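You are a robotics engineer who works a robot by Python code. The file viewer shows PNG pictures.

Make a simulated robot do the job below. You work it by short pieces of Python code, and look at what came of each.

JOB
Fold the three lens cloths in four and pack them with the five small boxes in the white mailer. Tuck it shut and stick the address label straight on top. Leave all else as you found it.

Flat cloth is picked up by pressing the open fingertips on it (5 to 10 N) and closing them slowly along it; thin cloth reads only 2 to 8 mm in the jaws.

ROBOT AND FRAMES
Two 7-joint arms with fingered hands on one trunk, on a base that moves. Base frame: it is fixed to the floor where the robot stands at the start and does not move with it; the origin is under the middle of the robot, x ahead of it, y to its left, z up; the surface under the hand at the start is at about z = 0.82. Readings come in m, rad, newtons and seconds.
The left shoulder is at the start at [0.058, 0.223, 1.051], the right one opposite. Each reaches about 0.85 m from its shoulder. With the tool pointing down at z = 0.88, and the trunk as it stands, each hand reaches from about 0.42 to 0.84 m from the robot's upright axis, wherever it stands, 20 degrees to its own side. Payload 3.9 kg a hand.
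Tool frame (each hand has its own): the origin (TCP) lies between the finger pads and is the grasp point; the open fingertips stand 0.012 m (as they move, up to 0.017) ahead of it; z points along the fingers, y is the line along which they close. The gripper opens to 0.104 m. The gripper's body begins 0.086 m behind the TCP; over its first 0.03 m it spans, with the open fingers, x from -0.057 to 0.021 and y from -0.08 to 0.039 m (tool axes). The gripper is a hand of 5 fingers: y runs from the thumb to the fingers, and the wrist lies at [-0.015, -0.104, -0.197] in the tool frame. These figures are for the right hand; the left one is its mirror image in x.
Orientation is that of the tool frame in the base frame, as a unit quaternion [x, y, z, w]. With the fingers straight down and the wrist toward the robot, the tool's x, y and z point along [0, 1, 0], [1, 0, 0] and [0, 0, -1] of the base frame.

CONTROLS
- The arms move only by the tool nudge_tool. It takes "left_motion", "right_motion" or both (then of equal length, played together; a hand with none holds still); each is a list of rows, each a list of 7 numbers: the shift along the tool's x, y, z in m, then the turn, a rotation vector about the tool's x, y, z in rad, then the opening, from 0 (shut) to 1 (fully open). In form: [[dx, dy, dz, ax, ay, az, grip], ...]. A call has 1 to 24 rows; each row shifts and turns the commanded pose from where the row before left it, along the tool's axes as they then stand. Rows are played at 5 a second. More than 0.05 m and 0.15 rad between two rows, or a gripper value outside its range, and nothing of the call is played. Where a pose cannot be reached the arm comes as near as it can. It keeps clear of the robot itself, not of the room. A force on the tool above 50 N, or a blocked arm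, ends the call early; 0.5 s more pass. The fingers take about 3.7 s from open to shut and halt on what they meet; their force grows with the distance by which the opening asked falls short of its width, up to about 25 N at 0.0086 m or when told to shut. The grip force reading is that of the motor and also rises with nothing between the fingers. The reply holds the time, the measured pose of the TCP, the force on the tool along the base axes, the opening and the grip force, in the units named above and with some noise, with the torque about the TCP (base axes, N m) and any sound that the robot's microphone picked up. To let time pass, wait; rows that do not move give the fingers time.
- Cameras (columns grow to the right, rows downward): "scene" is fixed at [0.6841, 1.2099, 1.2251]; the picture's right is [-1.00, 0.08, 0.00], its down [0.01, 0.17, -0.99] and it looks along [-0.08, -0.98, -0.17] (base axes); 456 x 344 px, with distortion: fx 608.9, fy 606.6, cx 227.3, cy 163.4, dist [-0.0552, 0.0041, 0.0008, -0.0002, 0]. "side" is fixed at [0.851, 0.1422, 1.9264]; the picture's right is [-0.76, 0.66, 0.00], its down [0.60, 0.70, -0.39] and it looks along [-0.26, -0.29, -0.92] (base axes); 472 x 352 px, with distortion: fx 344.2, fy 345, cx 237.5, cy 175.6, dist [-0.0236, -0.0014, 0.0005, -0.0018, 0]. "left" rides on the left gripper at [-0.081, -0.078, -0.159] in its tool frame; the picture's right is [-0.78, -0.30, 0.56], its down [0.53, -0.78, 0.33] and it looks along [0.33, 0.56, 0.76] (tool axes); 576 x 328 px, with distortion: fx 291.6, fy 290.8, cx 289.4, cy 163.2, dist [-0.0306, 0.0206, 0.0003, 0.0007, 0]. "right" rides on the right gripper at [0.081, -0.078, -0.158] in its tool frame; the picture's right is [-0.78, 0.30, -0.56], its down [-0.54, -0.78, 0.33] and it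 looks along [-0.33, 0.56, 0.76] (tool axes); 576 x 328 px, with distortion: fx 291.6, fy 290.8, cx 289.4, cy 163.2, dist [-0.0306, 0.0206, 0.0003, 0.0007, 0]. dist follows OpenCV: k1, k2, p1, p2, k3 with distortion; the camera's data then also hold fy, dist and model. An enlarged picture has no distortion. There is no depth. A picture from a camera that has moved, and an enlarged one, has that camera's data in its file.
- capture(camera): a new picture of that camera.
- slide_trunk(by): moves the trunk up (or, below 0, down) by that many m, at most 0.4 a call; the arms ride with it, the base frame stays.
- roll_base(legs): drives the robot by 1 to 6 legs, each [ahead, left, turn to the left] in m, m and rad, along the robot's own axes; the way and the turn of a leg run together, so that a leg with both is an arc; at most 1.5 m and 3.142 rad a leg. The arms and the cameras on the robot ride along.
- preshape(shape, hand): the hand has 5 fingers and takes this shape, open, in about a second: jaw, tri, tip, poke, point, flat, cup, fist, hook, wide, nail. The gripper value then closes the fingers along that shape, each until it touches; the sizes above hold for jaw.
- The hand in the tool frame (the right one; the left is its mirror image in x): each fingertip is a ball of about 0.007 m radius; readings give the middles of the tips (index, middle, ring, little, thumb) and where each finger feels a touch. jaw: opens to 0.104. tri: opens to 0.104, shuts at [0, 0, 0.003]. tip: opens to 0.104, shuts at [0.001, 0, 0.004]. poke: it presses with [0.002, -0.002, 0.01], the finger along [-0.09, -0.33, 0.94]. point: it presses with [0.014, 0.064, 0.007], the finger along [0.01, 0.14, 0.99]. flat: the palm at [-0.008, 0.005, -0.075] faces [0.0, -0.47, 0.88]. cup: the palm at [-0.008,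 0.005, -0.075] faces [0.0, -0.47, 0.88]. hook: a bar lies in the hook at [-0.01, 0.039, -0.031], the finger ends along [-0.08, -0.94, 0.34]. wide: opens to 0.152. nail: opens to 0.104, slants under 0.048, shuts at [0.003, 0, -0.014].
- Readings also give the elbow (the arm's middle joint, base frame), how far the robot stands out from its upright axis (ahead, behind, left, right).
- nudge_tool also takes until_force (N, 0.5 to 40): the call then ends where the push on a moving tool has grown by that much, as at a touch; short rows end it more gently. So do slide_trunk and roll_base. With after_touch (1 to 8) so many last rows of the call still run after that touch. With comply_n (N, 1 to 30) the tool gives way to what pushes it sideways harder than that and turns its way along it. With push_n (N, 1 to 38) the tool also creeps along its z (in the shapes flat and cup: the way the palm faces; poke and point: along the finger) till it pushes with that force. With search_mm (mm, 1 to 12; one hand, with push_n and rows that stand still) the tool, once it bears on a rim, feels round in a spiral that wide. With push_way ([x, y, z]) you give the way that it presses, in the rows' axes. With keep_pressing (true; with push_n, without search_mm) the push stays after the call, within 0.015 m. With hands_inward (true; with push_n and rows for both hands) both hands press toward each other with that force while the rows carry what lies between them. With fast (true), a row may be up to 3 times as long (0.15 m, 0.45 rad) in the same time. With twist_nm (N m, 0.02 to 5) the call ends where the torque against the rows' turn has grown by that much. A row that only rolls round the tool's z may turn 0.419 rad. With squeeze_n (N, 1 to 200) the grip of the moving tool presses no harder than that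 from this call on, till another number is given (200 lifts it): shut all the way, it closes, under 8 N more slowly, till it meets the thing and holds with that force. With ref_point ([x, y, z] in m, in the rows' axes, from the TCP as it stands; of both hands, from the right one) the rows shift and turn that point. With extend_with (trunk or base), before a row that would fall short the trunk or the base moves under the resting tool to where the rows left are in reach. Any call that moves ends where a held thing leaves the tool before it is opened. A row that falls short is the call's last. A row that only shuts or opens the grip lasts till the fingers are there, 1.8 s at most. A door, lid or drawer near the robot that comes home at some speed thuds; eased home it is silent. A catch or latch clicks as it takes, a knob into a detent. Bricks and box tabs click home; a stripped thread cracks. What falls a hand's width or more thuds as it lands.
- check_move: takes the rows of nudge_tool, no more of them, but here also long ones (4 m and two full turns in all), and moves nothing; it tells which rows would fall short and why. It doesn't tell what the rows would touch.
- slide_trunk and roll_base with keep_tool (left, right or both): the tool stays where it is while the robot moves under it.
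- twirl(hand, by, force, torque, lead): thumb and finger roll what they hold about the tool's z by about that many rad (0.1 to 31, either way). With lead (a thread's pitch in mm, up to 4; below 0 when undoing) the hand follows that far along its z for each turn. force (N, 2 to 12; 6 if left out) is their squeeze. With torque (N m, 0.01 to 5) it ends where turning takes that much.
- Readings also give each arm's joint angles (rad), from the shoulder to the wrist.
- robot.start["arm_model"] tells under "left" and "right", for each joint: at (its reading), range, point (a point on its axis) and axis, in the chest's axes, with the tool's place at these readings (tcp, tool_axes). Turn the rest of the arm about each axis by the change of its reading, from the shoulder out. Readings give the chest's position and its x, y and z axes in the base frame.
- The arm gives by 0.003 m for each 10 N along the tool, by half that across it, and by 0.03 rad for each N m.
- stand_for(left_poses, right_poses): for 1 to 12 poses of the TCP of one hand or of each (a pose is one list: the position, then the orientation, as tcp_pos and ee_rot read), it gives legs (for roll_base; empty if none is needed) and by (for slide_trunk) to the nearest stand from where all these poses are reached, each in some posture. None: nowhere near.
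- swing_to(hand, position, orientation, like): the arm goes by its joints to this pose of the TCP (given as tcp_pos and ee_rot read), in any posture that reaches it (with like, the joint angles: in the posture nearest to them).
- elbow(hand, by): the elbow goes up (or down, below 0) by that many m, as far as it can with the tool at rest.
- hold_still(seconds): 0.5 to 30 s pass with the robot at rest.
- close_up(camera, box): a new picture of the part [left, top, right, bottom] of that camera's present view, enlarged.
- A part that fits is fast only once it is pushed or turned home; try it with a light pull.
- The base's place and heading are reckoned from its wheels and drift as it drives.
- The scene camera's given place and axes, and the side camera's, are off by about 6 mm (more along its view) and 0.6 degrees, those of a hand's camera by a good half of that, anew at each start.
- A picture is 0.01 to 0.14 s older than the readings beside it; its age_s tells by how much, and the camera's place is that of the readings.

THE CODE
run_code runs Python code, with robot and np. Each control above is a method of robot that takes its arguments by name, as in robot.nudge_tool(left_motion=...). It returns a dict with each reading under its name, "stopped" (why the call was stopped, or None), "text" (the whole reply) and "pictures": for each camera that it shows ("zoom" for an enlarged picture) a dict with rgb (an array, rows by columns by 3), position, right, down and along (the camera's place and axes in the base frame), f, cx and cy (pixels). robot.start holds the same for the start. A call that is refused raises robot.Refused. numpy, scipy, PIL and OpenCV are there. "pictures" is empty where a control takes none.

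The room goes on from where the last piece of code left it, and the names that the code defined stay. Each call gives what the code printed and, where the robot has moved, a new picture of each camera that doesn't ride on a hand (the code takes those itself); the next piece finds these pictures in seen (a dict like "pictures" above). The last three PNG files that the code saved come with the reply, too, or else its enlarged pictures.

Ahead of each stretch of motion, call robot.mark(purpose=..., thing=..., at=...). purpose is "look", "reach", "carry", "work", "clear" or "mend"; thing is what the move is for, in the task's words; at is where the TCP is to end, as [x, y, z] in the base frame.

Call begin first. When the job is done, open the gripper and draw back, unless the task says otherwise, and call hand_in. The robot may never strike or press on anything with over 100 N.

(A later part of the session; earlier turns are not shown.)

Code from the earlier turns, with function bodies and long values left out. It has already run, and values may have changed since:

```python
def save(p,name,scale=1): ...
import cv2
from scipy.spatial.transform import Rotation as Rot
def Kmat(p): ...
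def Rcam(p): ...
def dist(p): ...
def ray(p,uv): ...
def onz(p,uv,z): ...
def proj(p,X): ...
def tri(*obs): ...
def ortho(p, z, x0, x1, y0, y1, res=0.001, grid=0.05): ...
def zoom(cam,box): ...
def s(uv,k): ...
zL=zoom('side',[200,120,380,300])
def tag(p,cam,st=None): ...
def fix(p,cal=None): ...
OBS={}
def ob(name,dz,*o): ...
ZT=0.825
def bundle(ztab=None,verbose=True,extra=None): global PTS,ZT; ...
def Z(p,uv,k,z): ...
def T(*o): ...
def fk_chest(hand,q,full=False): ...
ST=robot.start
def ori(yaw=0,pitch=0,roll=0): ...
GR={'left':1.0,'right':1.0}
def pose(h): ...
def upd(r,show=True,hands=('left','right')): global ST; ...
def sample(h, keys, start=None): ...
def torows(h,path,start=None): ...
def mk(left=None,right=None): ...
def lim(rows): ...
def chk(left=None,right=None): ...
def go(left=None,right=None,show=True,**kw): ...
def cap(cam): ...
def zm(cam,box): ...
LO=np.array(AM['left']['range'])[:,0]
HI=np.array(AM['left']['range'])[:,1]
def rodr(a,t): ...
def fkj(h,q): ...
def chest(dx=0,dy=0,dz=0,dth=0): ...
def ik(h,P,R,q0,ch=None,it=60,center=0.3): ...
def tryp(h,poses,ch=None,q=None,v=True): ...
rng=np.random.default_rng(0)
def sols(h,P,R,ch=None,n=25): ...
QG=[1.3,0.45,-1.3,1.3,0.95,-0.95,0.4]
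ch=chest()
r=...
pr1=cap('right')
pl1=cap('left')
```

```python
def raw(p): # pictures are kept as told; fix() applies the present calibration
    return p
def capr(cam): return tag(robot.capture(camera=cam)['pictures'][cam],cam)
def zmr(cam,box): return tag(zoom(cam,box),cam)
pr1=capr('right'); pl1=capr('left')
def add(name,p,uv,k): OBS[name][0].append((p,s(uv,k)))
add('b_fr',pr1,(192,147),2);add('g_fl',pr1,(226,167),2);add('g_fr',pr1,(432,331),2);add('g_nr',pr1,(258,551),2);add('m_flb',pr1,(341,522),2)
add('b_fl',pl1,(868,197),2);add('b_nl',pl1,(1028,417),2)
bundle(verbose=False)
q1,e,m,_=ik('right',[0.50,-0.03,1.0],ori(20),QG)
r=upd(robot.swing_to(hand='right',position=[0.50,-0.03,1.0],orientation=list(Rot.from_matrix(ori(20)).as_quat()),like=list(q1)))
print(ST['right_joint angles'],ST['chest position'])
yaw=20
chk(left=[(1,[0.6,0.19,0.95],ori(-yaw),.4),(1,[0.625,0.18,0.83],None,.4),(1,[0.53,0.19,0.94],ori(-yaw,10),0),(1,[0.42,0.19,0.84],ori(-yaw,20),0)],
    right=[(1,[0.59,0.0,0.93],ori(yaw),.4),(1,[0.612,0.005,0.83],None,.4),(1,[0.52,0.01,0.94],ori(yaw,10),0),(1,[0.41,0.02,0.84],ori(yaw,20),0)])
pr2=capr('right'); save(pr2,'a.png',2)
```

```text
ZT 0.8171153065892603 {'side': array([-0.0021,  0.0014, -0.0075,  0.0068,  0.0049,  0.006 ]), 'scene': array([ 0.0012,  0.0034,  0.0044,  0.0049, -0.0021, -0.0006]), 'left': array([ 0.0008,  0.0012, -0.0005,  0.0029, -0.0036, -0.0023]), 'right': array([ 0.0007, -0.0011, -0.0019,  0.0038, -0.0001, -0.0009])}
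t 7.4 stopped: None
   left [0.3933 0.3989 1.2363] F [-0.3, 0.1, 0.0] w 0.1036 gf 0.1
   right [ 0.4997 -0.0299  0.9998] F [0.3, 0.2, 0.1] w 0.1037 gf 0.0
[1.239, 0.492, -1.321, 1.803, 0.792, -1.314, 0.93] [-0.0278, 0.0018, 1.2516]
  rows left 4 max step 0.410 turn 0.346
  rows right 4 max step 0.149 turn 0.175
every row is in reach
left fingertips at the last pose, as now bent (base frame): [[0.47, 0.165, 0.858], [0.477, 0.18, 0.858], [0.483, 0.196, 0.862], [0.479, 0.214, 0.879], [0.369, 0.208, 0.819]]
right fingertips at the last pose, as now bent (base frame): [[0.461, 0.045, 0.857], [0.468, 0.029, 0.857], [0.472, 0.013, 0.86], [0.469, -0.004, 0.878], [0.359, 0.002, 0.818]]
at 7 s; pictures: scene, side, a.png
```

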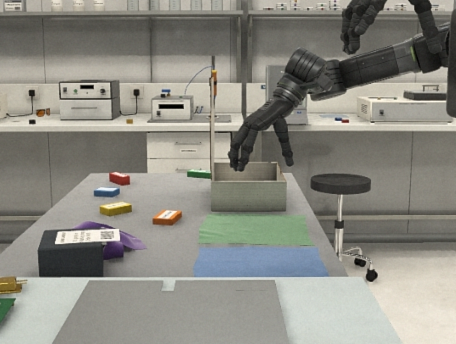

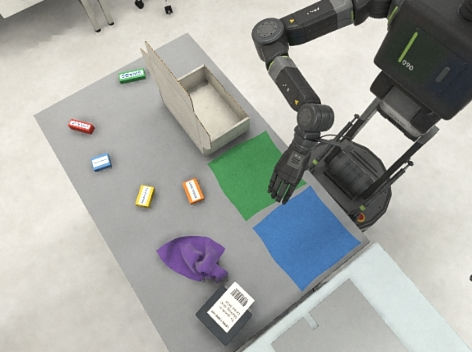

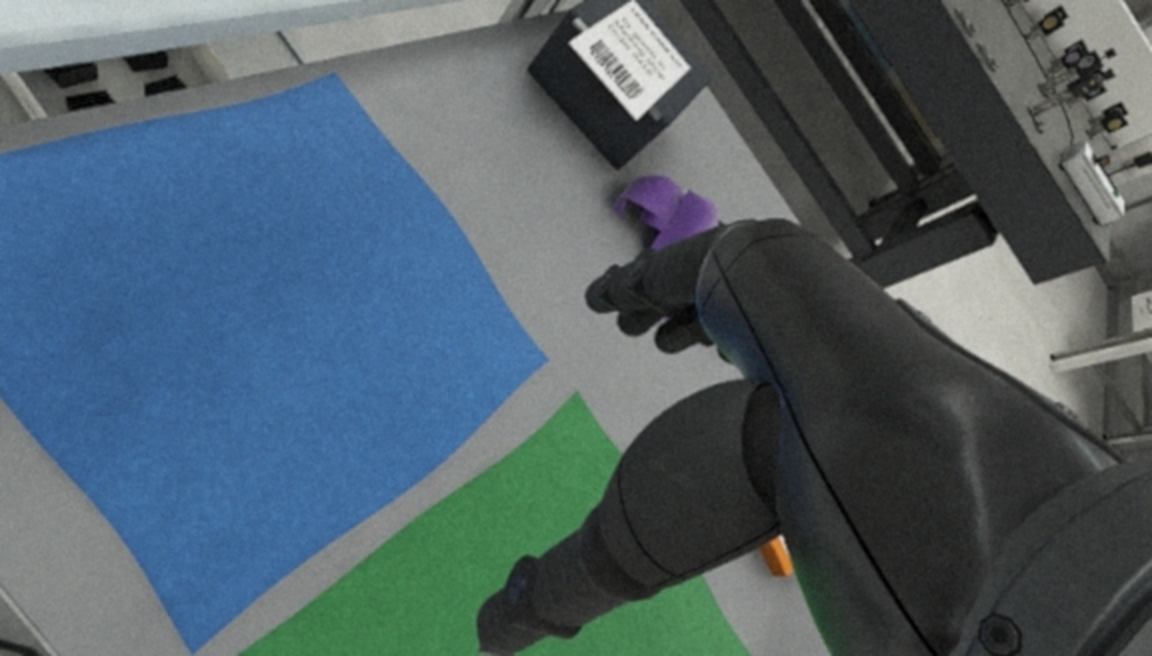

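```python
add('b_fr',pr2,(550,359),2);add('g_fl',pr2,(577,391),2);add('b_fl',pr2,(334,72),2);add('b_nr',pr2,(195,654),2)
add('lab1',pr2,(636,120),2);add('lab2',pr2,(569,41),2);add('lab4',pr2,(691,68),2)
bundle()
def mask(p,col):
    hsv=cv2.cvtColor(p['rgb'],cv2.COLOR_RGB2HSV); H,S,V=[hsv[...,i].astype(int) for i in range(3)]
    lo,hi={'blue':(98,118),'green':(50,80),'purple':(122,150)}[col]
    return ((H>=lo)&(H<=hi)&(S>60)&(V>25)).astype(np.uint8)
def outline(p,col,z,eps=0.002):
    q=fix(p); m=mask(p,col); cs,_=cv2.findContours(m,cv2.RETR_EXTERNAL,cv2.CHAIN_APPROX_NONE); c=max(cs,key=cv2.contourArea)[:,0,:]
    W=np.array([onz(q,uv,z)[:2] for uv in c]); a=cv2.approxPolyDP(W.astype('f4'),eps,True)[:,0,:]; return a
print(outline(zL,'blue',ZT+0.001)); print(outline(zL,'green',ZT+0.001))
save(np.hstack([ortho(fix(pr2),ZT+.001,0.35,0.7,-0.1,0.27,res=0.0006),ortho(fix(zL),ZT+.001,0.35,0.7,-0.1,0.27,res=0.0006)]),'a.png')
```

```text
ZT 0.8176274743789537 {'side': array([-0.0037,  0.0003, -0.0055,  0.0083,  0.0029,  0.0062]), 'scene': array([ 0.0009,  0.0017,  0.0064,  0.0061, -0.0024, -0.0013]), 'left': array([ 0.0007,  0.0011, -0.    ,  0.003 , -0.0036, -0.0026]), 'right': array([ 0.0001, -0.0017, -0.001 ,  0.0027,  0.0011, -0.    ])}
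g_fl [ 0.6415 -0.0667  0.8188] [0.1, 0.3, 0.5, 0.2, 0.2]
g_fr [ 0.6084 -0.3124  0.8185] [1.1, 0.2, 1.0, 0.5, 1.0]
g_nr [ 0.359  -0.2757  0.819 ] [0.9, 1.1, 0.2, 0.8]
g_nl [ 0.392  -0.03    0.8186] [0.2, 0.2]
b_fr [ 0.6402 -0.0356  0.8192] [0.4, 0.5, 0.7, 0.5]
b_nr [ 0.3879 -0.0163  0.8188] [0.7, 0.3, 0.5]
b_fl [0.6559 0.2141 0.8186] [0.4, 0.3, 0.8, 0.2]
b_nl [0.4037 0.2323 0.8185] [0.2, 0.3, 0.1]
m_flt [ 0.4025 -0.3216  0.8986] [0.4, 0.2, 0.5]
m_flb [ 0.4037 -0.3215  0.8194] [1.6, 1.3, 0.5, 1.7]
m_blb [ 0.5971 -0.3375  0.8191] [0.1, 0.4]
m_frt [ 0.3794 -0.6089  0.8989] [0.2, 0.2]
t_far [ 0.9843 -0.9021  0.8175] [0.1, 0.1]
lab1 [0.7974 0.0618 0.8924] [0.3, 0.2, 0.2]
lab2 [0.7889 0.1381 0.893 ] [0.2, 0.5, 0.4]
lab3 [0.9023 0.1511 0.8929] [0.1, 0.1]
lab4 [0.9115 0.0744 0.8937] [0.9, 0.4, 1.3]
or1 [ 0.7134 -0.2984  0.8344] [0.5, 0.2, 0.3]
or2 [ 0.6856 -0.2911  0.8339] [0.5, 0.3, 0.4]
or3 [ 0.7071 -0.2233  0.8339] [0.3, 0.4, 0.3]
or4 [ 0.7343 -0.2308  0.8334] [0.7, 0.5, 1.2]
red_b [ 0.8588 -0.6837  0.8183] [0.1, 0.2]
blue_b [ 0.8715 -0.5258  0.818 ] [0.2, 0.3]
yel_b [ 0.8595 -0.3126  0.8181] [0.3, 0.3]
p_c1 [ 0.7504 -0.0418  0.818 ] [0.0, 0.0]
[[ 0.3887 -0.0141]
 [ 0.3927 -0.0176]
 [ 0.4384 -0.0194]
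 [ 0.5211 -0.0344]
 [ 0.6392 -0.0351]
 [ 0.6441  0.0234]
 [ 0.656   0.0804]
 [ 0.6542  0.1611]
 [ 0.6564  0.2135]
 [ 0.592   0.2123]
 [ 0.5084  0.2238]
 [ 0.4507  0.2262]
 [ 0.4056  0.2322]
 [ 0.4084  0.1604]
 [ 0.402   0.1103]
 [ 0.4008  0.0518]]
[[ 0.3607 -0.2775]
 [ 0.4055 -0.2817]
 [ 0.478  -0.3018]
 [ 0.5018 -0.3056]
 [ 0.6067 -0.3119]
 [ 0.6093 -0.3087]
 [ 0.6137 -0.2656]
 [ 0.6331 -0.1913]
 [ 0.6344 -0.1244]
 [ 0.6412 -0.069 ]
 [ 0.6386 -0.0668]
 [ 0.5746 -0.0636]
 [ 0.506  -0.048 ]
 [ 0.4399 -0.0406]
 [ 0.3941 -0.0314]
 [ 0.3927 -0.0969]
 [ 0.3814 -0.1561]
 [ 0.3755 -0.2167]]
at 7 s; pictures: a.png
```

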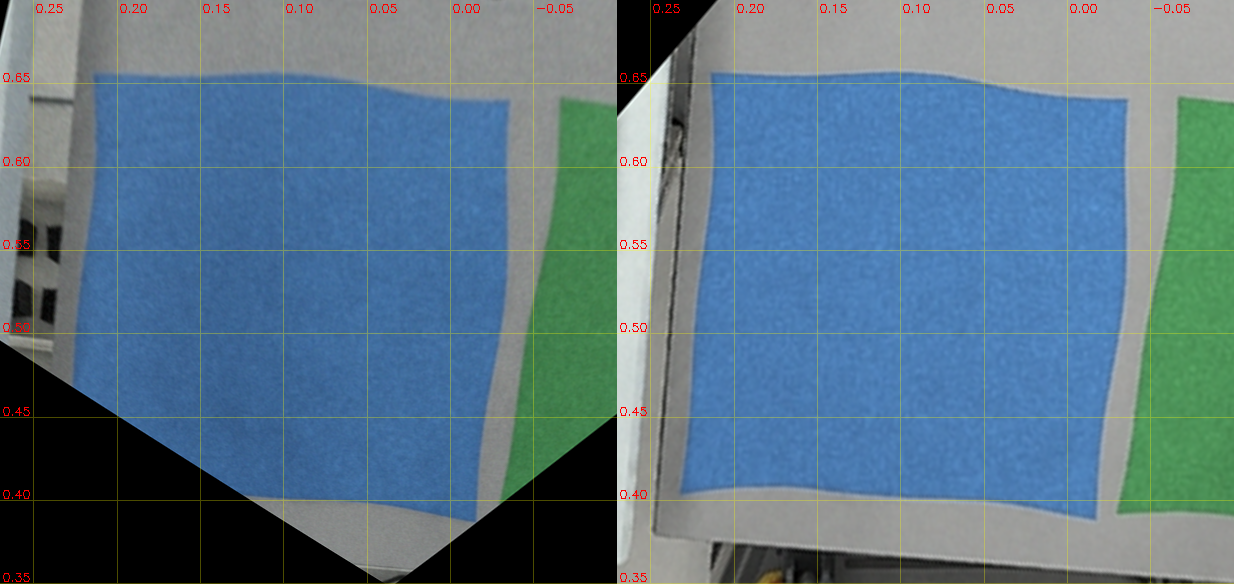

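```python
robot.mark(purpose='reach',thing='blue lens cloth, far corners',at=[0.605,0.003,0.83])
RL,RR=ori(-22),ori(14)
go(left=[(9,[0.585,0.215,0.96],RL,.4),(5,[0.618,0.176,0.85],None,.4)],
   right=[(9,[0.59,-0.005,0.92],RR,.4),(5,[0.605,0.003,0.85],None,.4)])
print(ST['left_fingertips'],ST['right_fingertips'],ST['left_joint angles'],ST['right_joint angles'])
pr=capr('right');pl=capr('left');save(pr,'a.png',2);save(pl,'b.png',2)
zs=zmr('scene',[150,130,340,290]);save(zs,'c.png',2)
```

```text
Traceback (most recent call last):
  File "code17", line 4, in <module>
    go(left=[(9,[0.585,0.215,0.96],RL,.4),(5,[0.618,0.176,0.85],None,.4)],
    ~~^^^^^^^^^^^^^^^^^^^^^^^^^^^^^^^^^^^^^^^^^^^^^^^^^^^^^^^^^^^^^^^^^^^^
  File "code10", line 52, in go
    assert np.linalg.norm(a[:,:3],axis=1).max()<=0.05*m and np.linalg.norm(a[:,3:6],axis=1).max()<=0.15*m,(h,np.linalg.norm(a[:,:3],axis=1).max(),np.linalg.norm(a[:,3:6],axis=1).max())
           ^^^^^^^^^^^^^^^^^^^^^^^^^^^^^^^^^^^^^^^^^^^^^^^^^^^^^^^^^^^^^^^^^^^^^^^^^^^^^^^^^^^^^^^^^^^^^^
AssertionError: ('left', np.float64(0.0542189065513274), np.float64(0.04234928700124681))
at 7 s; pictures: none, as the robot has not moved
```

```python
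go(left=[(11,[0.585,0.215,0.96],RL,.4),(5,[0.618,0.176,0.85],None,.4)],
   right=[(11,[0.59,-0.005,0.92],RR,.4),(5,[0.605,0.003,0.85],None,.4)])
print(ST['left_fingertips'],ST['right_fingertips'],ST['left_joint angles'],ST['right_joint angles'])
pr=capr('right');pl=capr('left');save(pr,'a.png',2);save(pl,'b.png',2)
zs=zmr('scene',[150,130,340,290]);save(zs,'c.png',2)
```

```text
t 11.8 stopped: None
  > left joints allow a turn about the tool's z of: [0.873, -1.745]
  > right joints allow a turn about the tool's z of: [1.047, -1.047]
   left [0.6186 0.1756 0.8524] F [0.2, -0.1, -0.2] w 0.0426 gf 0.0
   right [0.6052 0.0022 0.8497] F [-0.2, 0.1, 0.2] w 0.041 gf 0.0
   off target left [ 0.0006 -0.0004  0.0024] 0.006
[[-0.0065, 0.0275, 0.0031], [0.0117, 0.0279, 0.0046], [0.0269, 0.0286, -0.0003], [0.0432, 0.0297, -0.0124], [0.0, -0.0281, 0.0031]] [[0.0057, 0.0282, 0.0047], [-0.0111, 0.0282, 0.0041], [-0.0269, 0.0285, 0.0002], [-0.0421, 0.0312, -0.0125], [-0.0003, -0.0277, 0.0037]] [0.852, 0.442, -0.855, 1.147, 0.787, -0.932, 0.105] [1.091, 0.161, -1.388, 1.051, 0.637, -0.929, 0.826]
at 12 s; pictures: scene, side, a.png, b.png, c.png
```

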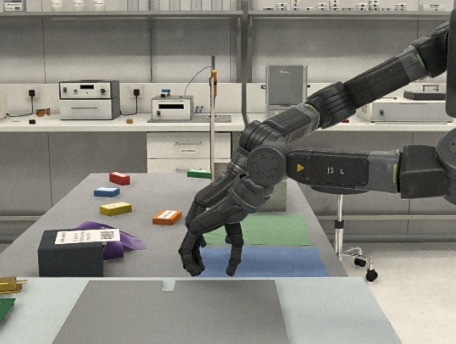

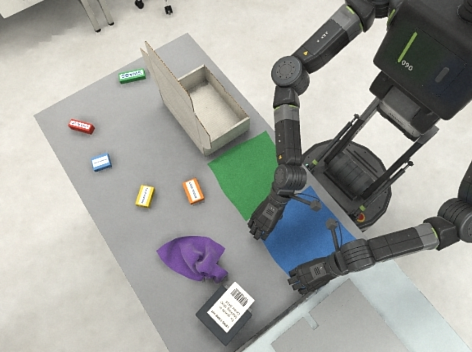

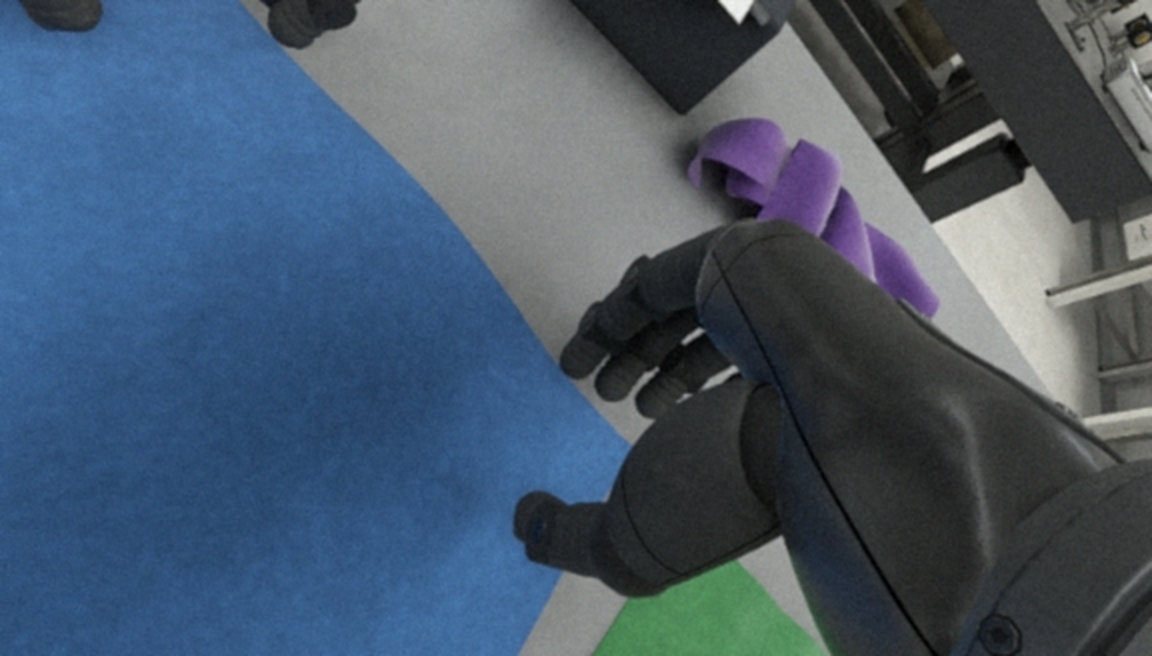

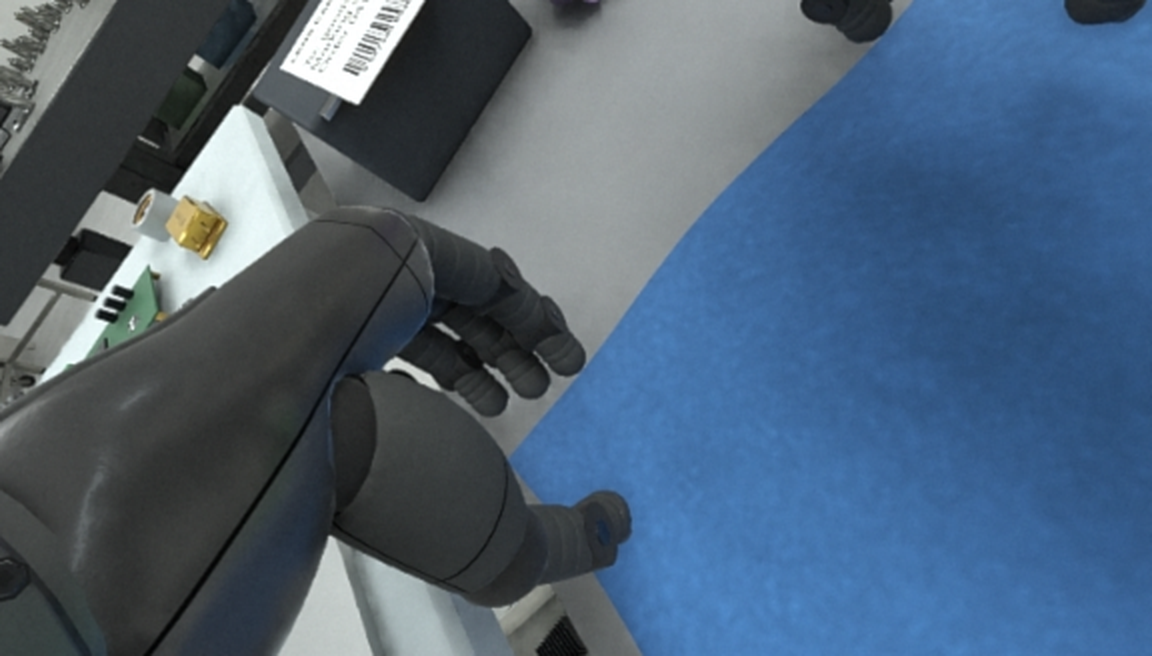

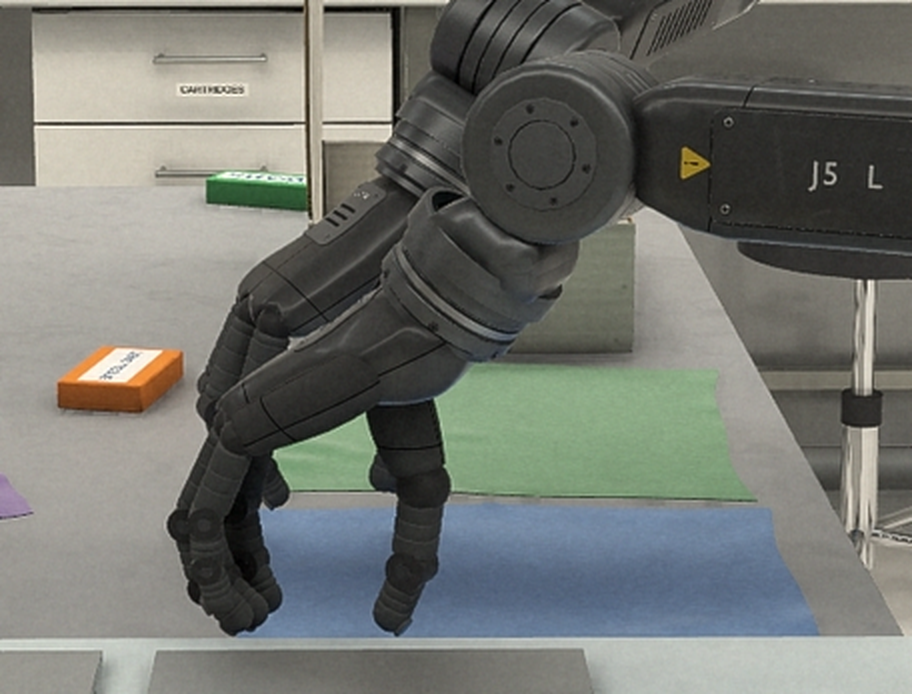

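```python
def tips(h):
    p,R=pose(h); return p+np.array(ST[h+'_fingertips'])@R.T
print(tips('left'),tips('right'))
print('proj R',proj(fix(pr),tips('right'))*2+.5,'proj L',proj(fix(pl),tips('left'))*2+.5)
print('edge R',[Z(pr,uv,2,ZT+.001) for uv in [(628,441),(575,383),(500,290)]])
print('edge L',[Z(pl,uv,2,ZT+.001) for uv in [(511,455),(570,388),(640,295)]])
go(left=[(6,[0.618,0.176,0.826],RL,.4)],right=[(6,[0.605,0.003,0.824],RR,.4)],until_force=3)
```

```text
[[0.6417 0.1594 0.8494]
 [0.6489 0.1761 0.8479]
 [0.6551 0.19   0.8527]
 [0.6622 0.2048 0.8648]
 [0.5925 0.186  0.8492]] [[ 0.6312  0.0145  0.845 ]
 [ 0.6352 -0.0018  0.8456]
 [ 0.6394 -0.017   0.8496]
 [ 0.6456 -0.0311  0.8623]
 [ 0.5784 -0.0048  0.846 ]]
proj R [[579.2235 362.7207]
 [615.5166 385.6454]
 [654.0369 403.4827]
 [708.5329 409.4894]
 [542.4971 517.9825]] proj L [[579.3623 352.4756]
 [542.8952 378.516 ]
 [503.5064 394.1811]
 [448.6273 405.7535]
 [617.309  508.5492]]
edge R [array([ 0.6403, -0.0308,  0.8186]), array([0.642 , 0.0029, 0.8186]), array([0.6479, 0.0511, 0.8186])]
edge L [array([0.6609, 0.2174, 0.8186]), array([0.6583, 0.1783, 0.8186]), array([0.6597, 0.13  , 0.8186])]
t 13.5 stopped: stopped in row 6 (left hand): the force on the tool changed by as much as was asked; the commanded pose now lies on the row's line, as far along as the tool got
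  > left joints allow a turn about the tool's z of: [0.873, -1.745]
  > right joints allow a turn about the tool's z of: [1.047, -0.873]
  > stopped in row 6 (left hand): the force on the tool changed by as much as was asked; the commanded pose now lies on the row's line, as far along as the tool got
   left [0.6183 0.175  0.8337] F [-0.1, 0.1, 0.9] w 0.0426 gf 0.1
   right [0.6048 0.003  0.8326] F [-0.3, 0.1, 0.9] w 0.0414 gf 0.0
   off target left [ 0.0003 -0.001   0.0077] 0.007
   off target right [-0.0002  0.      0.0086] 0.004
at 13 s; pictures: scene, side
```

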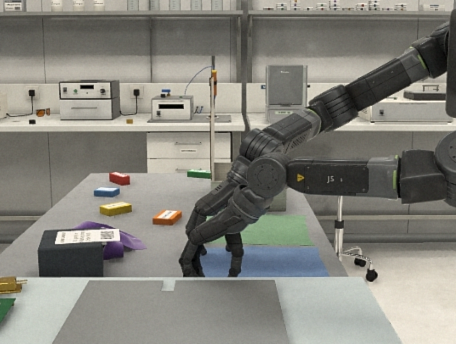

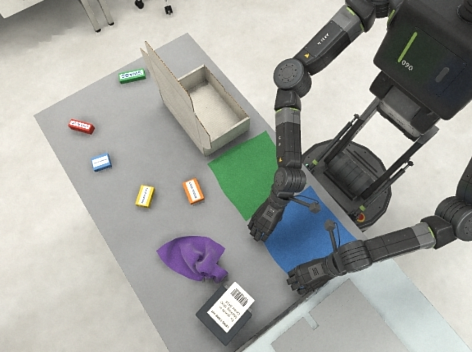

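```python
def hv(a): return np.array([np.cos(np.radians(a)),np.sin(np.radians(a)),0])
xb,yb=hv(-4),hv(86)
robot.mark(purpose='work',thing='blue lens cloth, pinch the far corners',at=[0.585,0.007,0.832])
pL,_=pose('left');pR,_=pose('right')
go(left=[(3,pL,None,.4),(9,pL-0.018*xb-0.003*yb,None,0),(3,None,None,0)],right=[(3,pR,None,.4),(9,pR-0.018*xb+0.003*yb,None,0),(3,None,None,0)],push_n=7)
print(ST['left_fingertips'],ST['right_fingertips'])
pr=capr('right');pl=capr('left');save(pr,'a.png',2);save(pl,'b.png',2)
zs=zmr('side',[230,170,370,310]);save(zs,'c.png',2)
```

```text
t 17.9 stopped: stopped in row 15 (right hand): the held thing left the tool; the commanded pose is now the measured one
  > left joints allow a turn about the tool's z of: [1.047, -1.92]
  > right joints allow a turn about the tool's z of: [1.047, -1.047]
  > stopped in row 15 (right hand): the held thing left the tool; the commanded pose is now the measured one
   left [0.6027 0.1732 0.8345] F [-0.3, -0.4, 2.5] w 0.0025 gf 24.8
   right [0.5886 0.0091 0.8333] F [-1.3, 0.4, 4.9] w 0.0 gf 0.1
   off target left [ 0.0026 -0.0001  0.0008] 0.012
   off target right [0.0015 0.0019 0.0007] 0.017
[[-0.0022, 0.0125, 0.0052], [0.0115, 0.0053, 0.0035], [0.0273, 0.0023, -0.0004], [0.0432, 0.0043, -0.0123], [-0.0007, 0.0009, -0.0011]] [[0.0072, 0.0096, 0.0049], [-0.0106, 0.0036, 0.0045], [-0.0279, 0.0, -0.0002], [-0.0433, 0.0023, -0.0123], [0.0, 0.0031, 0.0008]]
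at 18 s; pictures: scene, side, a.png, b.png, c.png
```

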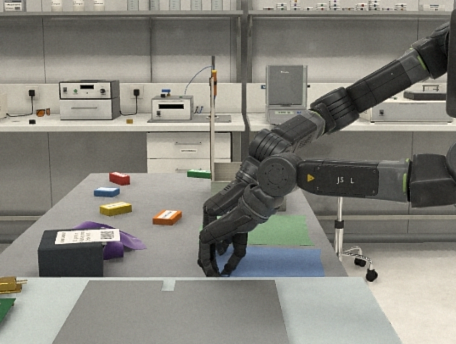

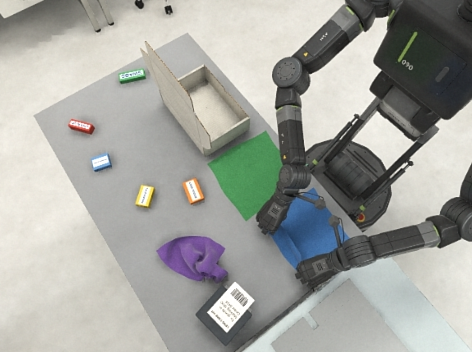

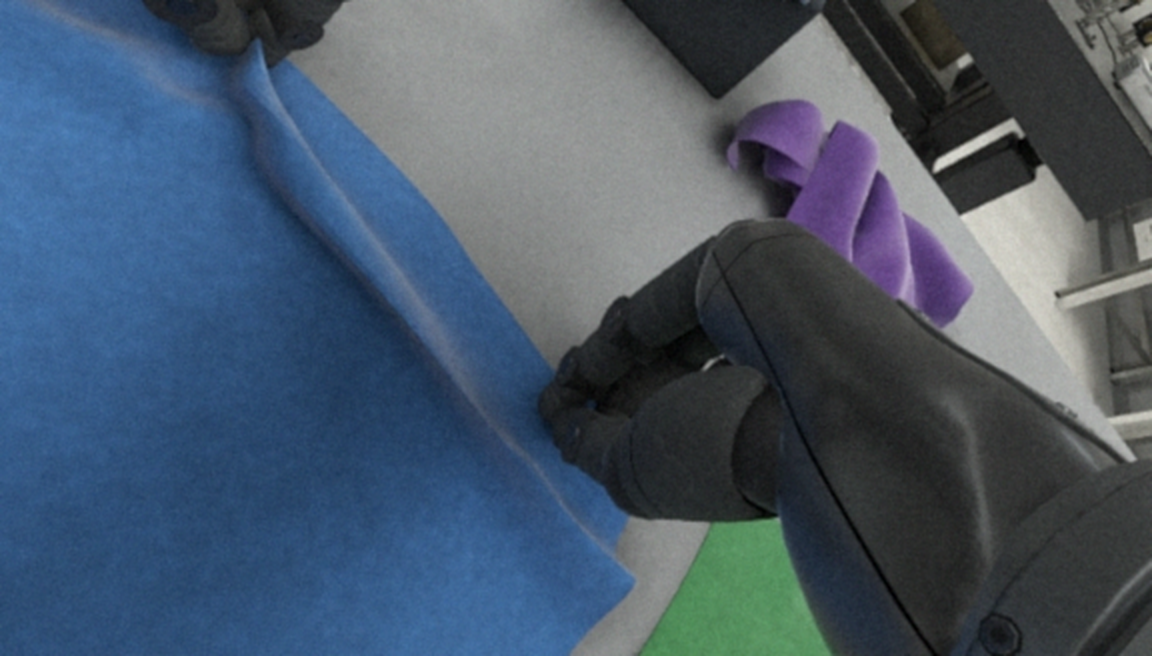

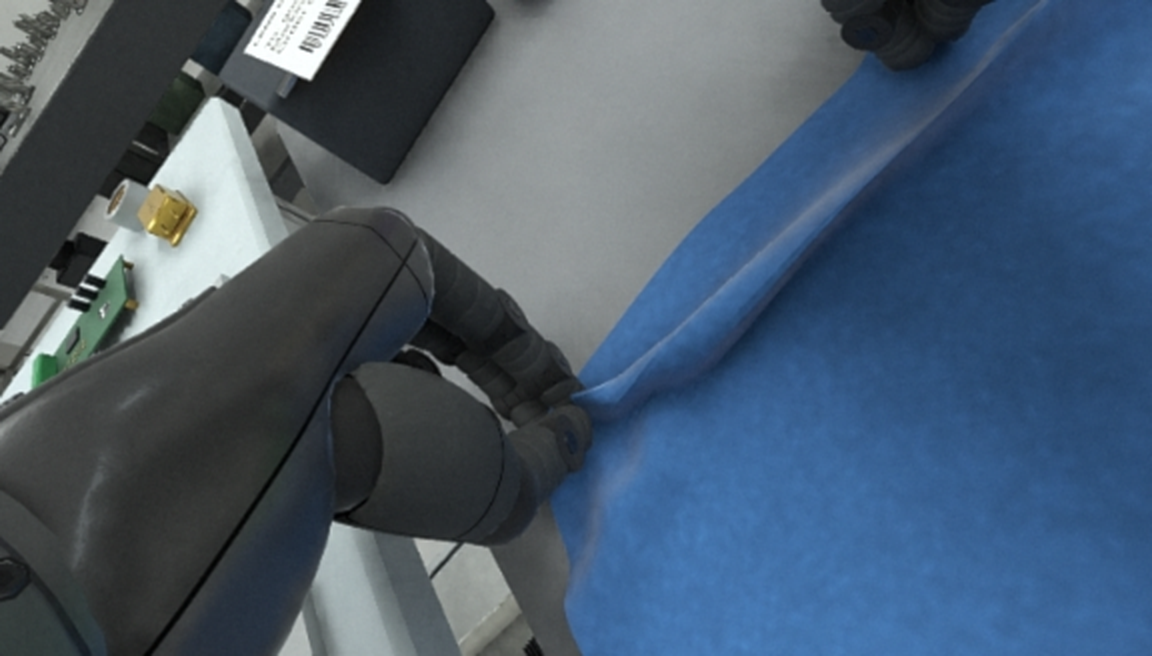

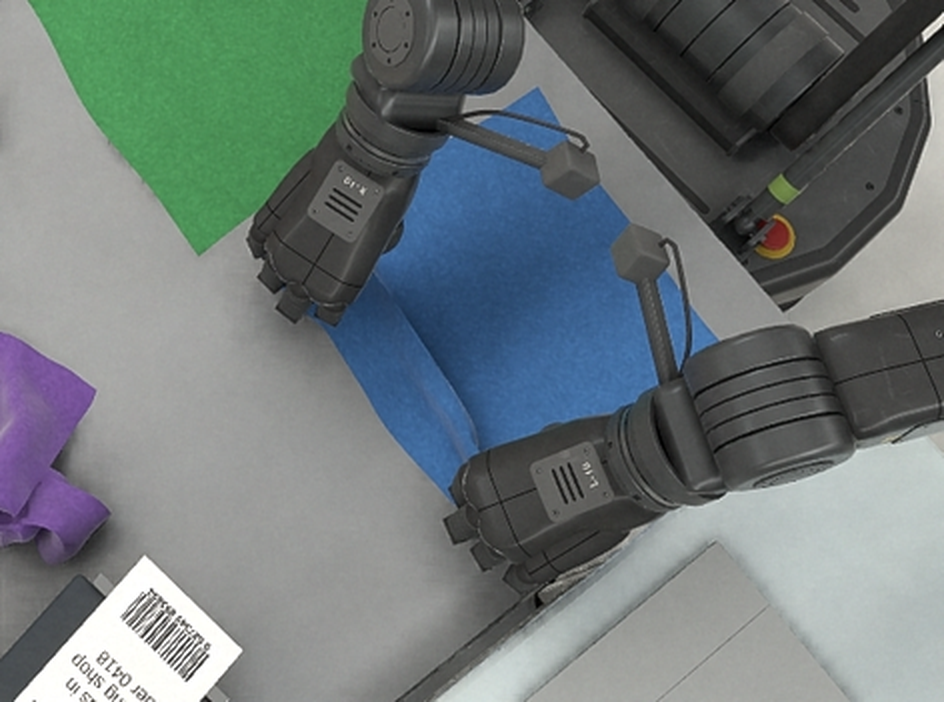

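```python
print({k:v for k,v in ST.items() if k.startswith('right_') or k.startswith('left_')})
print(tips('right'),tips('left'))
print('ridge',[Z(pr,uv,2,0.831) for uv in [(633,582),(520,452),(430,335)]])
print('edge',[Z(pr,uv,2,0.821) for uv in [(556,372),(500,300),(628,518),(615,552),(570,655)]])
z1=zmr('right',[220,150,380,328]);save(z1,'a.png',2)
z2=zmr('left',[230,150,350,250]);save(z2,'b.png',2)
z3=zmr('scene',[180,220,280,290]);save(z3,'c.png',2)
```

```text
{'left_tcp_pos': [0.6027, 0.1732, 0.8345], 'left_ee_rot': [0.83, 0.558, 0.004, 0.005], 'left_ft_force': [-0.3, -0.4, 2.5], 'left_moment': [0.0, -0.01, -0.01], 'left_grip_width': 0.0025, 'left_grasp_force': 24.8, 'left_shape': 'jaw', 'left_fingertips': [[-0.0022, 0.0125, 0.0052], [0.0115, 0.0053, 0.0035], [0.0273, 0.0023, -0.0004], [0.0432, 0.0043, -0.0123], [-0.0007, 0.0009, -0.0011]], 'left_joint angles': [0.792, 0.459, -0.852, 1.197, 0.754, -0.902, 0.126], 'left_elbow': [0.234, 0.355, 1.05], 'right_tcp_pos': [0.5886, 0.0091, 0.8333], 'right_ee_rot': [0.614, 0.79, 0.007, -0.001], 'right_ft_force': [-1.3, 0.4, 4.9], 'right_moment': [0.04, -0.06, -0.01], 'right_grip_width': 0.0, 'right_grasp_force': 0.1, 'right_shape': 'jaw', 'right_fingertips': [[0.0072, 0.0096, 0.0049], [-0.0106, 0.0036, 0.0045], [-0.0279, 0.0, -0.0002], [-0.0433, 0.0023, -0.0123], [0.0, 0.0031, 0.0008]], 'right_joint angles': [1.04, 0.171, -1.384, 1.096, 0.574, -0.92, 0.874], 'right_elbow': [0.294, -0.259, 1.089], 'left_mean force': [0.65, 0.52, 8.72], 'right_mean force': [1.0, 0.25, 7.78]}
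[[ 0.5962  0.0185  0.8286]
 [ 0.5947 -0.0002  0.8287]
 [ 0.5955 -0.0179  0.8332]
 [ 0.6014 -0.0324  0.8452]
 [ 0.5916  0.0099  0.8325]] [[0.6135 0.1664 0.8295]
 [0.612  0.1818 0.8311]
 [0.6151 0.1976 0.835 ]
 [0.6228 0.2116 0.8469]
 [0.6033 0.1722 0.8356]]
ridge [array([ 0.5659, -0.0358,  0.831 ]), array([0.5721, 0.0207, 0.831 ]), array([0.5799, 0.0658, 0.831 ])]
edge [array([0.61  , 0.0243, 0.821 ]), array([0.6151, 0.0569, 0.821 ]), array([ 0.5871, -0.0292,  0.821 ]), array([ 0.5741, -0.0308,  0.821 ]), array([ 0.5388, -0.0331,  0.821 ])]
at 18 s; pictures: a.png, b.png, c.png
```

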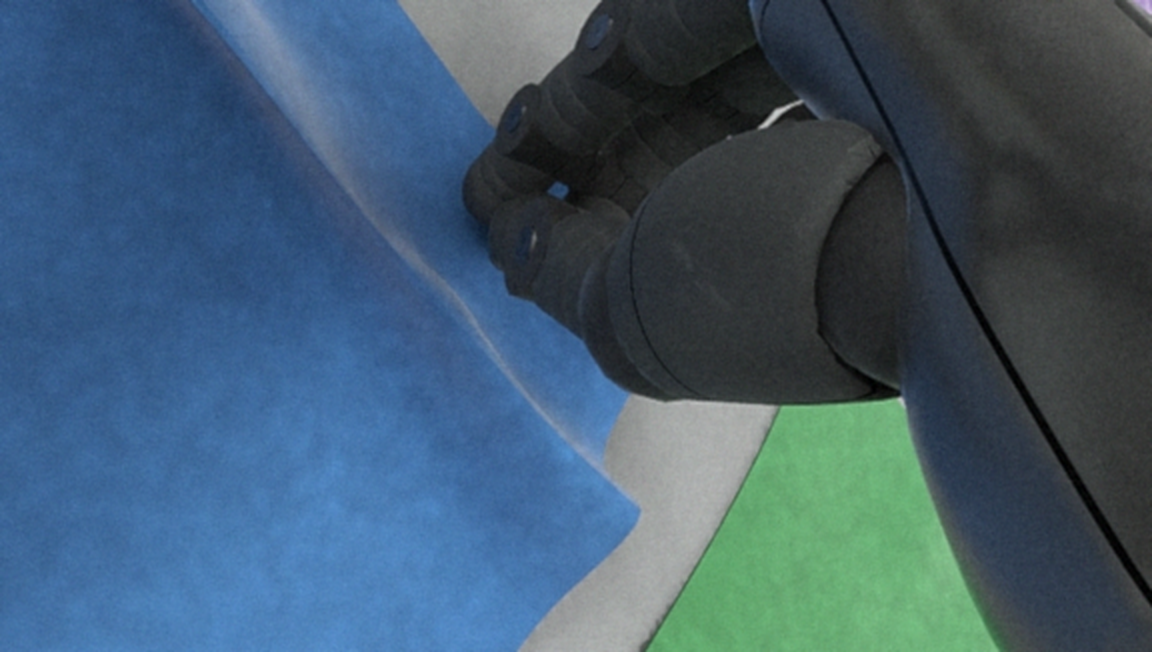

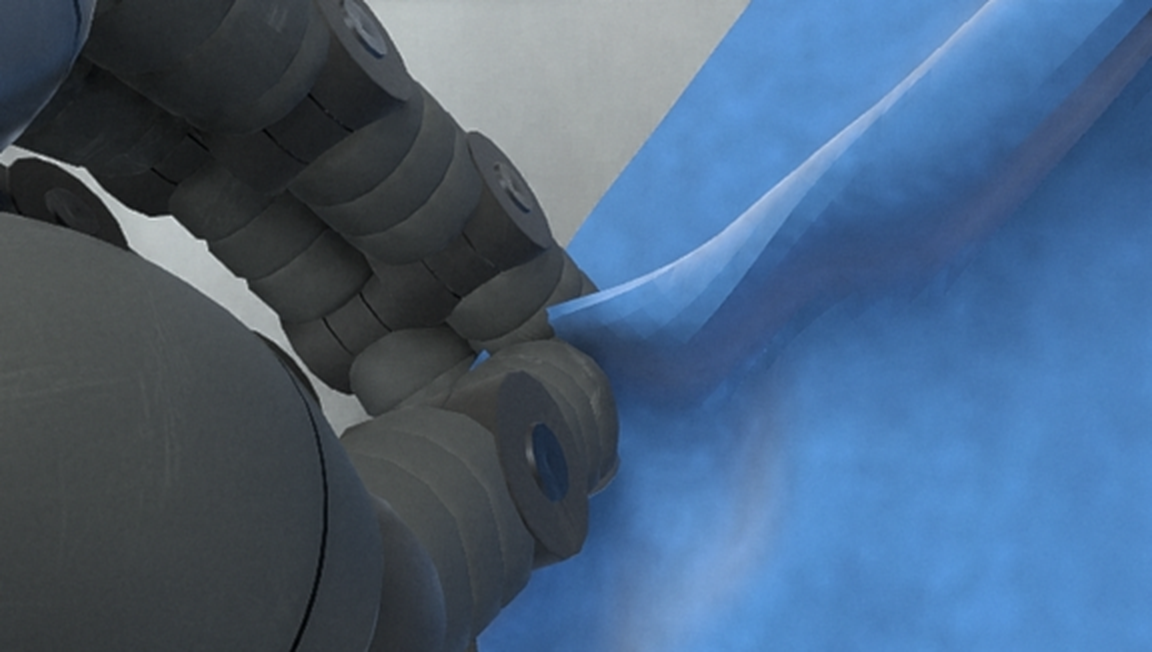

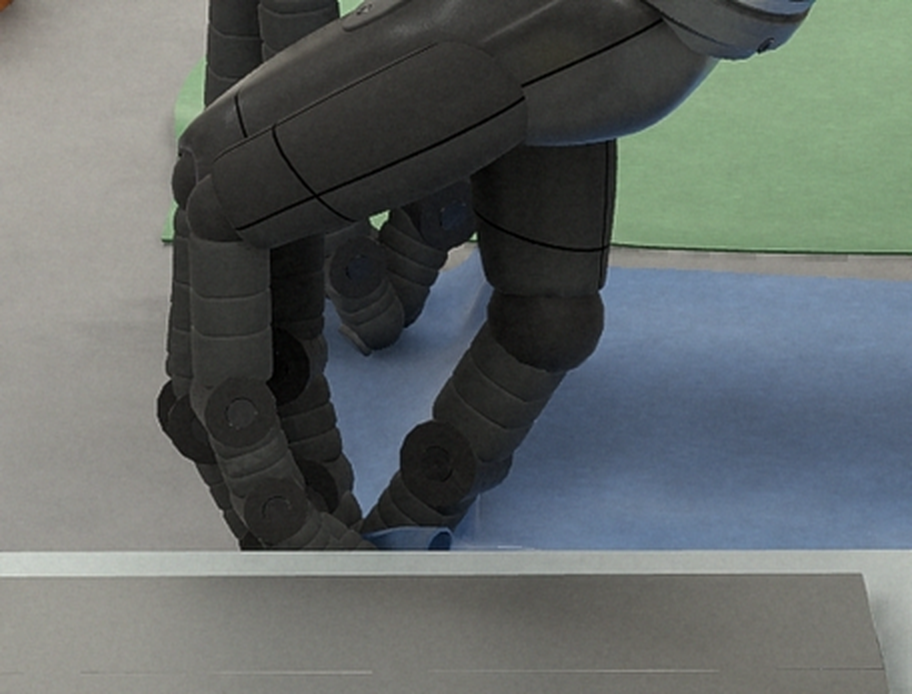

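```python
def cop(h):
    F=np.array(ST[h+'_ft_force']);M=np.array(ST[h+'_moment']);p,R=pose(h);rz=-0.012
    r=np.array([(rz*F[0]-M[1])/F[2],(M[0]+rz*F[1])/F[2],rz]); return R.T@r
robot.mark(purpose='mend',thing='blue lens cloth, right corner missed',at=[0.603,0.004,0.832])
GR['right']=0;GR['left']=0
r=go(right=[(8,[0.603,0.004,0.8333],ori(14,1.5),.42),(3,None,None,.42)],push_n=6)
print(r['text']);print(tips('right'),cop('right'))
pr=capr('right');save(pr,'a.png',2)
```

```text
t 20.7 stopped: None
  > right joints allow a turn about the tool's z of: [1.047, -1.047]
   right [0.6015 0.0066 0.8331] F [-0.8, 3.5, 7.7] w 0.0473 gf 0.1
   off target right [-0.0015  0.0026 -0.0002] 0.011
time: 20.7
left_tcp_pos: [0.6012, 0.1725, 0.8347]
left_ee_rot: [0.83, 0.557, 0.003, 0.005]
left_ft_force: [-0.4, -3.1, 2.2]
left_mean force: [-0.53, -3.07, 2.26]
left_moment: [0.01, 0.0, 0.0]
left_grip_width: 0.0022
left_grasp_force: 25.4
left_shape: jaw
left_fingertips: [[-0.003, 0.0127, 0.005], [0.0099, 0.006, 0.0029], [0.0273, 0.0023, -0.0004], [0.0432, 0.0043, -0.0123], [-0.0007, 0.0009, -0.0011]]
left_joint angles: [0.792, 0.459, -0.853, 1.199, 0.754, -0.902, 0.127]
left_elbow: [0.233, 0.355, 1.05]
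right_tcp_pos: [0.6015, 0.0066, 0.8331]
right_ee_rot: [0.618, 0.786, 0.007, 0.005]
right_ft_force: [-0.8, 3.5, 7.7]
right_mean force: [0.85, 3.25, 7.19]
right_moment: [0.02, 0.26, -0.13]
right_grip_width: 0.0473
right_grasp_force: 0.1
right_shape: jaw
right_fingertips: [[0.006, 0.0288, 0.0033], [-0.0111, 0.0295, 0.004], [-0.028, 0.0292, -0.0006], [-0.0428, 0.032, -0.0116], [0.001, -0.0337, 0.0037]]
right_joint angles: [1.051, 0.145, -1.377, 1.026, 0.581, -0.892, 0.848]
right_elbow: [0.296, -0.251, 1.092]
right joints allow a turn about the tool's z of: [1.047, -1.047]
trunk travel left (down, up): [-0.366, 0.026]
robot x, y, heading: [-0.0004, 0.0003, -0.001]
stands out: [0.67, 0.32, 0.44, 0.32]
chest position: [-0.0279, 0.0011, 1.2516]
chest axes: [[1.0, 0.0, -0.0041], [0.0, 1.0, -0.0009], [0.0041, 0.0009, 1.0]]
[[ 0.6281  0.0192  0.8303]
 [ 0.6328  0.0028  0.8296]
 [ 0.6365 -0.0137  0.8342]
 [ 0.6425 -0.0275  0.8452]
 [ 0.5686 -0.0004  0.8288]] [ 0.0049 -0.0325  0.0114]
at 21 s; pictures: scene, side, a.png
```

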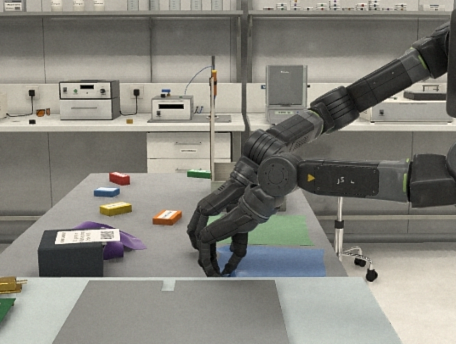

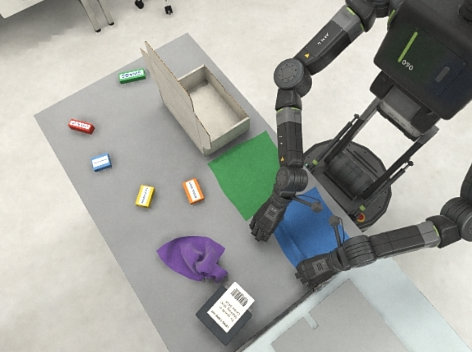

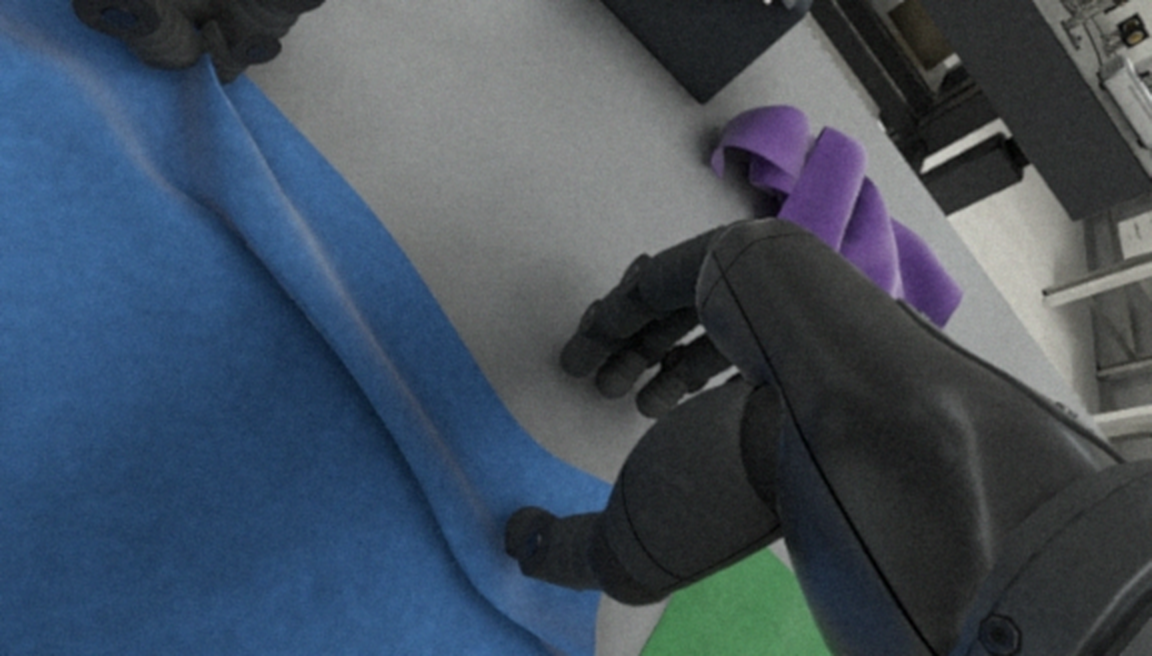

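```python
robot.mark(purpose='mend',thing='blue lens cloth, right corner',at=[0.585,0.004,0.85])
r=go(right=[(2,[0.600,0.006,0.846],ori(14,0.5),.42),(2,[0.587,0.004,0.852],None,.42)])
pr=capr('right');pl=capr('left');save(pr,'a.png',2);save(pl,'b.png',2)
save(ortho(fix(pr),0.8215,0.42,0.68,-0.08,0.24,res=0.0004,grid=0.02),'c.png')
print(tips('right'),ST['left_ft_force'],ST['left_grip_width'])
```

```text
t 22.6 stopped: None
  > right joints allow a turn about the tool's z of: [1.222, -1.222]
   right [0.5882 0.0014 0.8475] F [0.1, 0.4, 0.0] w 0.0442 gf 0.1
   off target right [ 0.0012 -0.0026 -0.0045] 0.011
[[ 0.6147  0.0143  0.8448]
 [ 0.6196 -0.0022  0.8441]
 [ 0.6233 -0.0186  0.8487]
 [ 0.6294 -0.0323  0.8598]
 [ 0.5592 -0.0057  0.8441]] [0.2, -0.3, 2.6] 0.0022
at 23 s; pictures: scene, side, a.png, b.png, c.png
```

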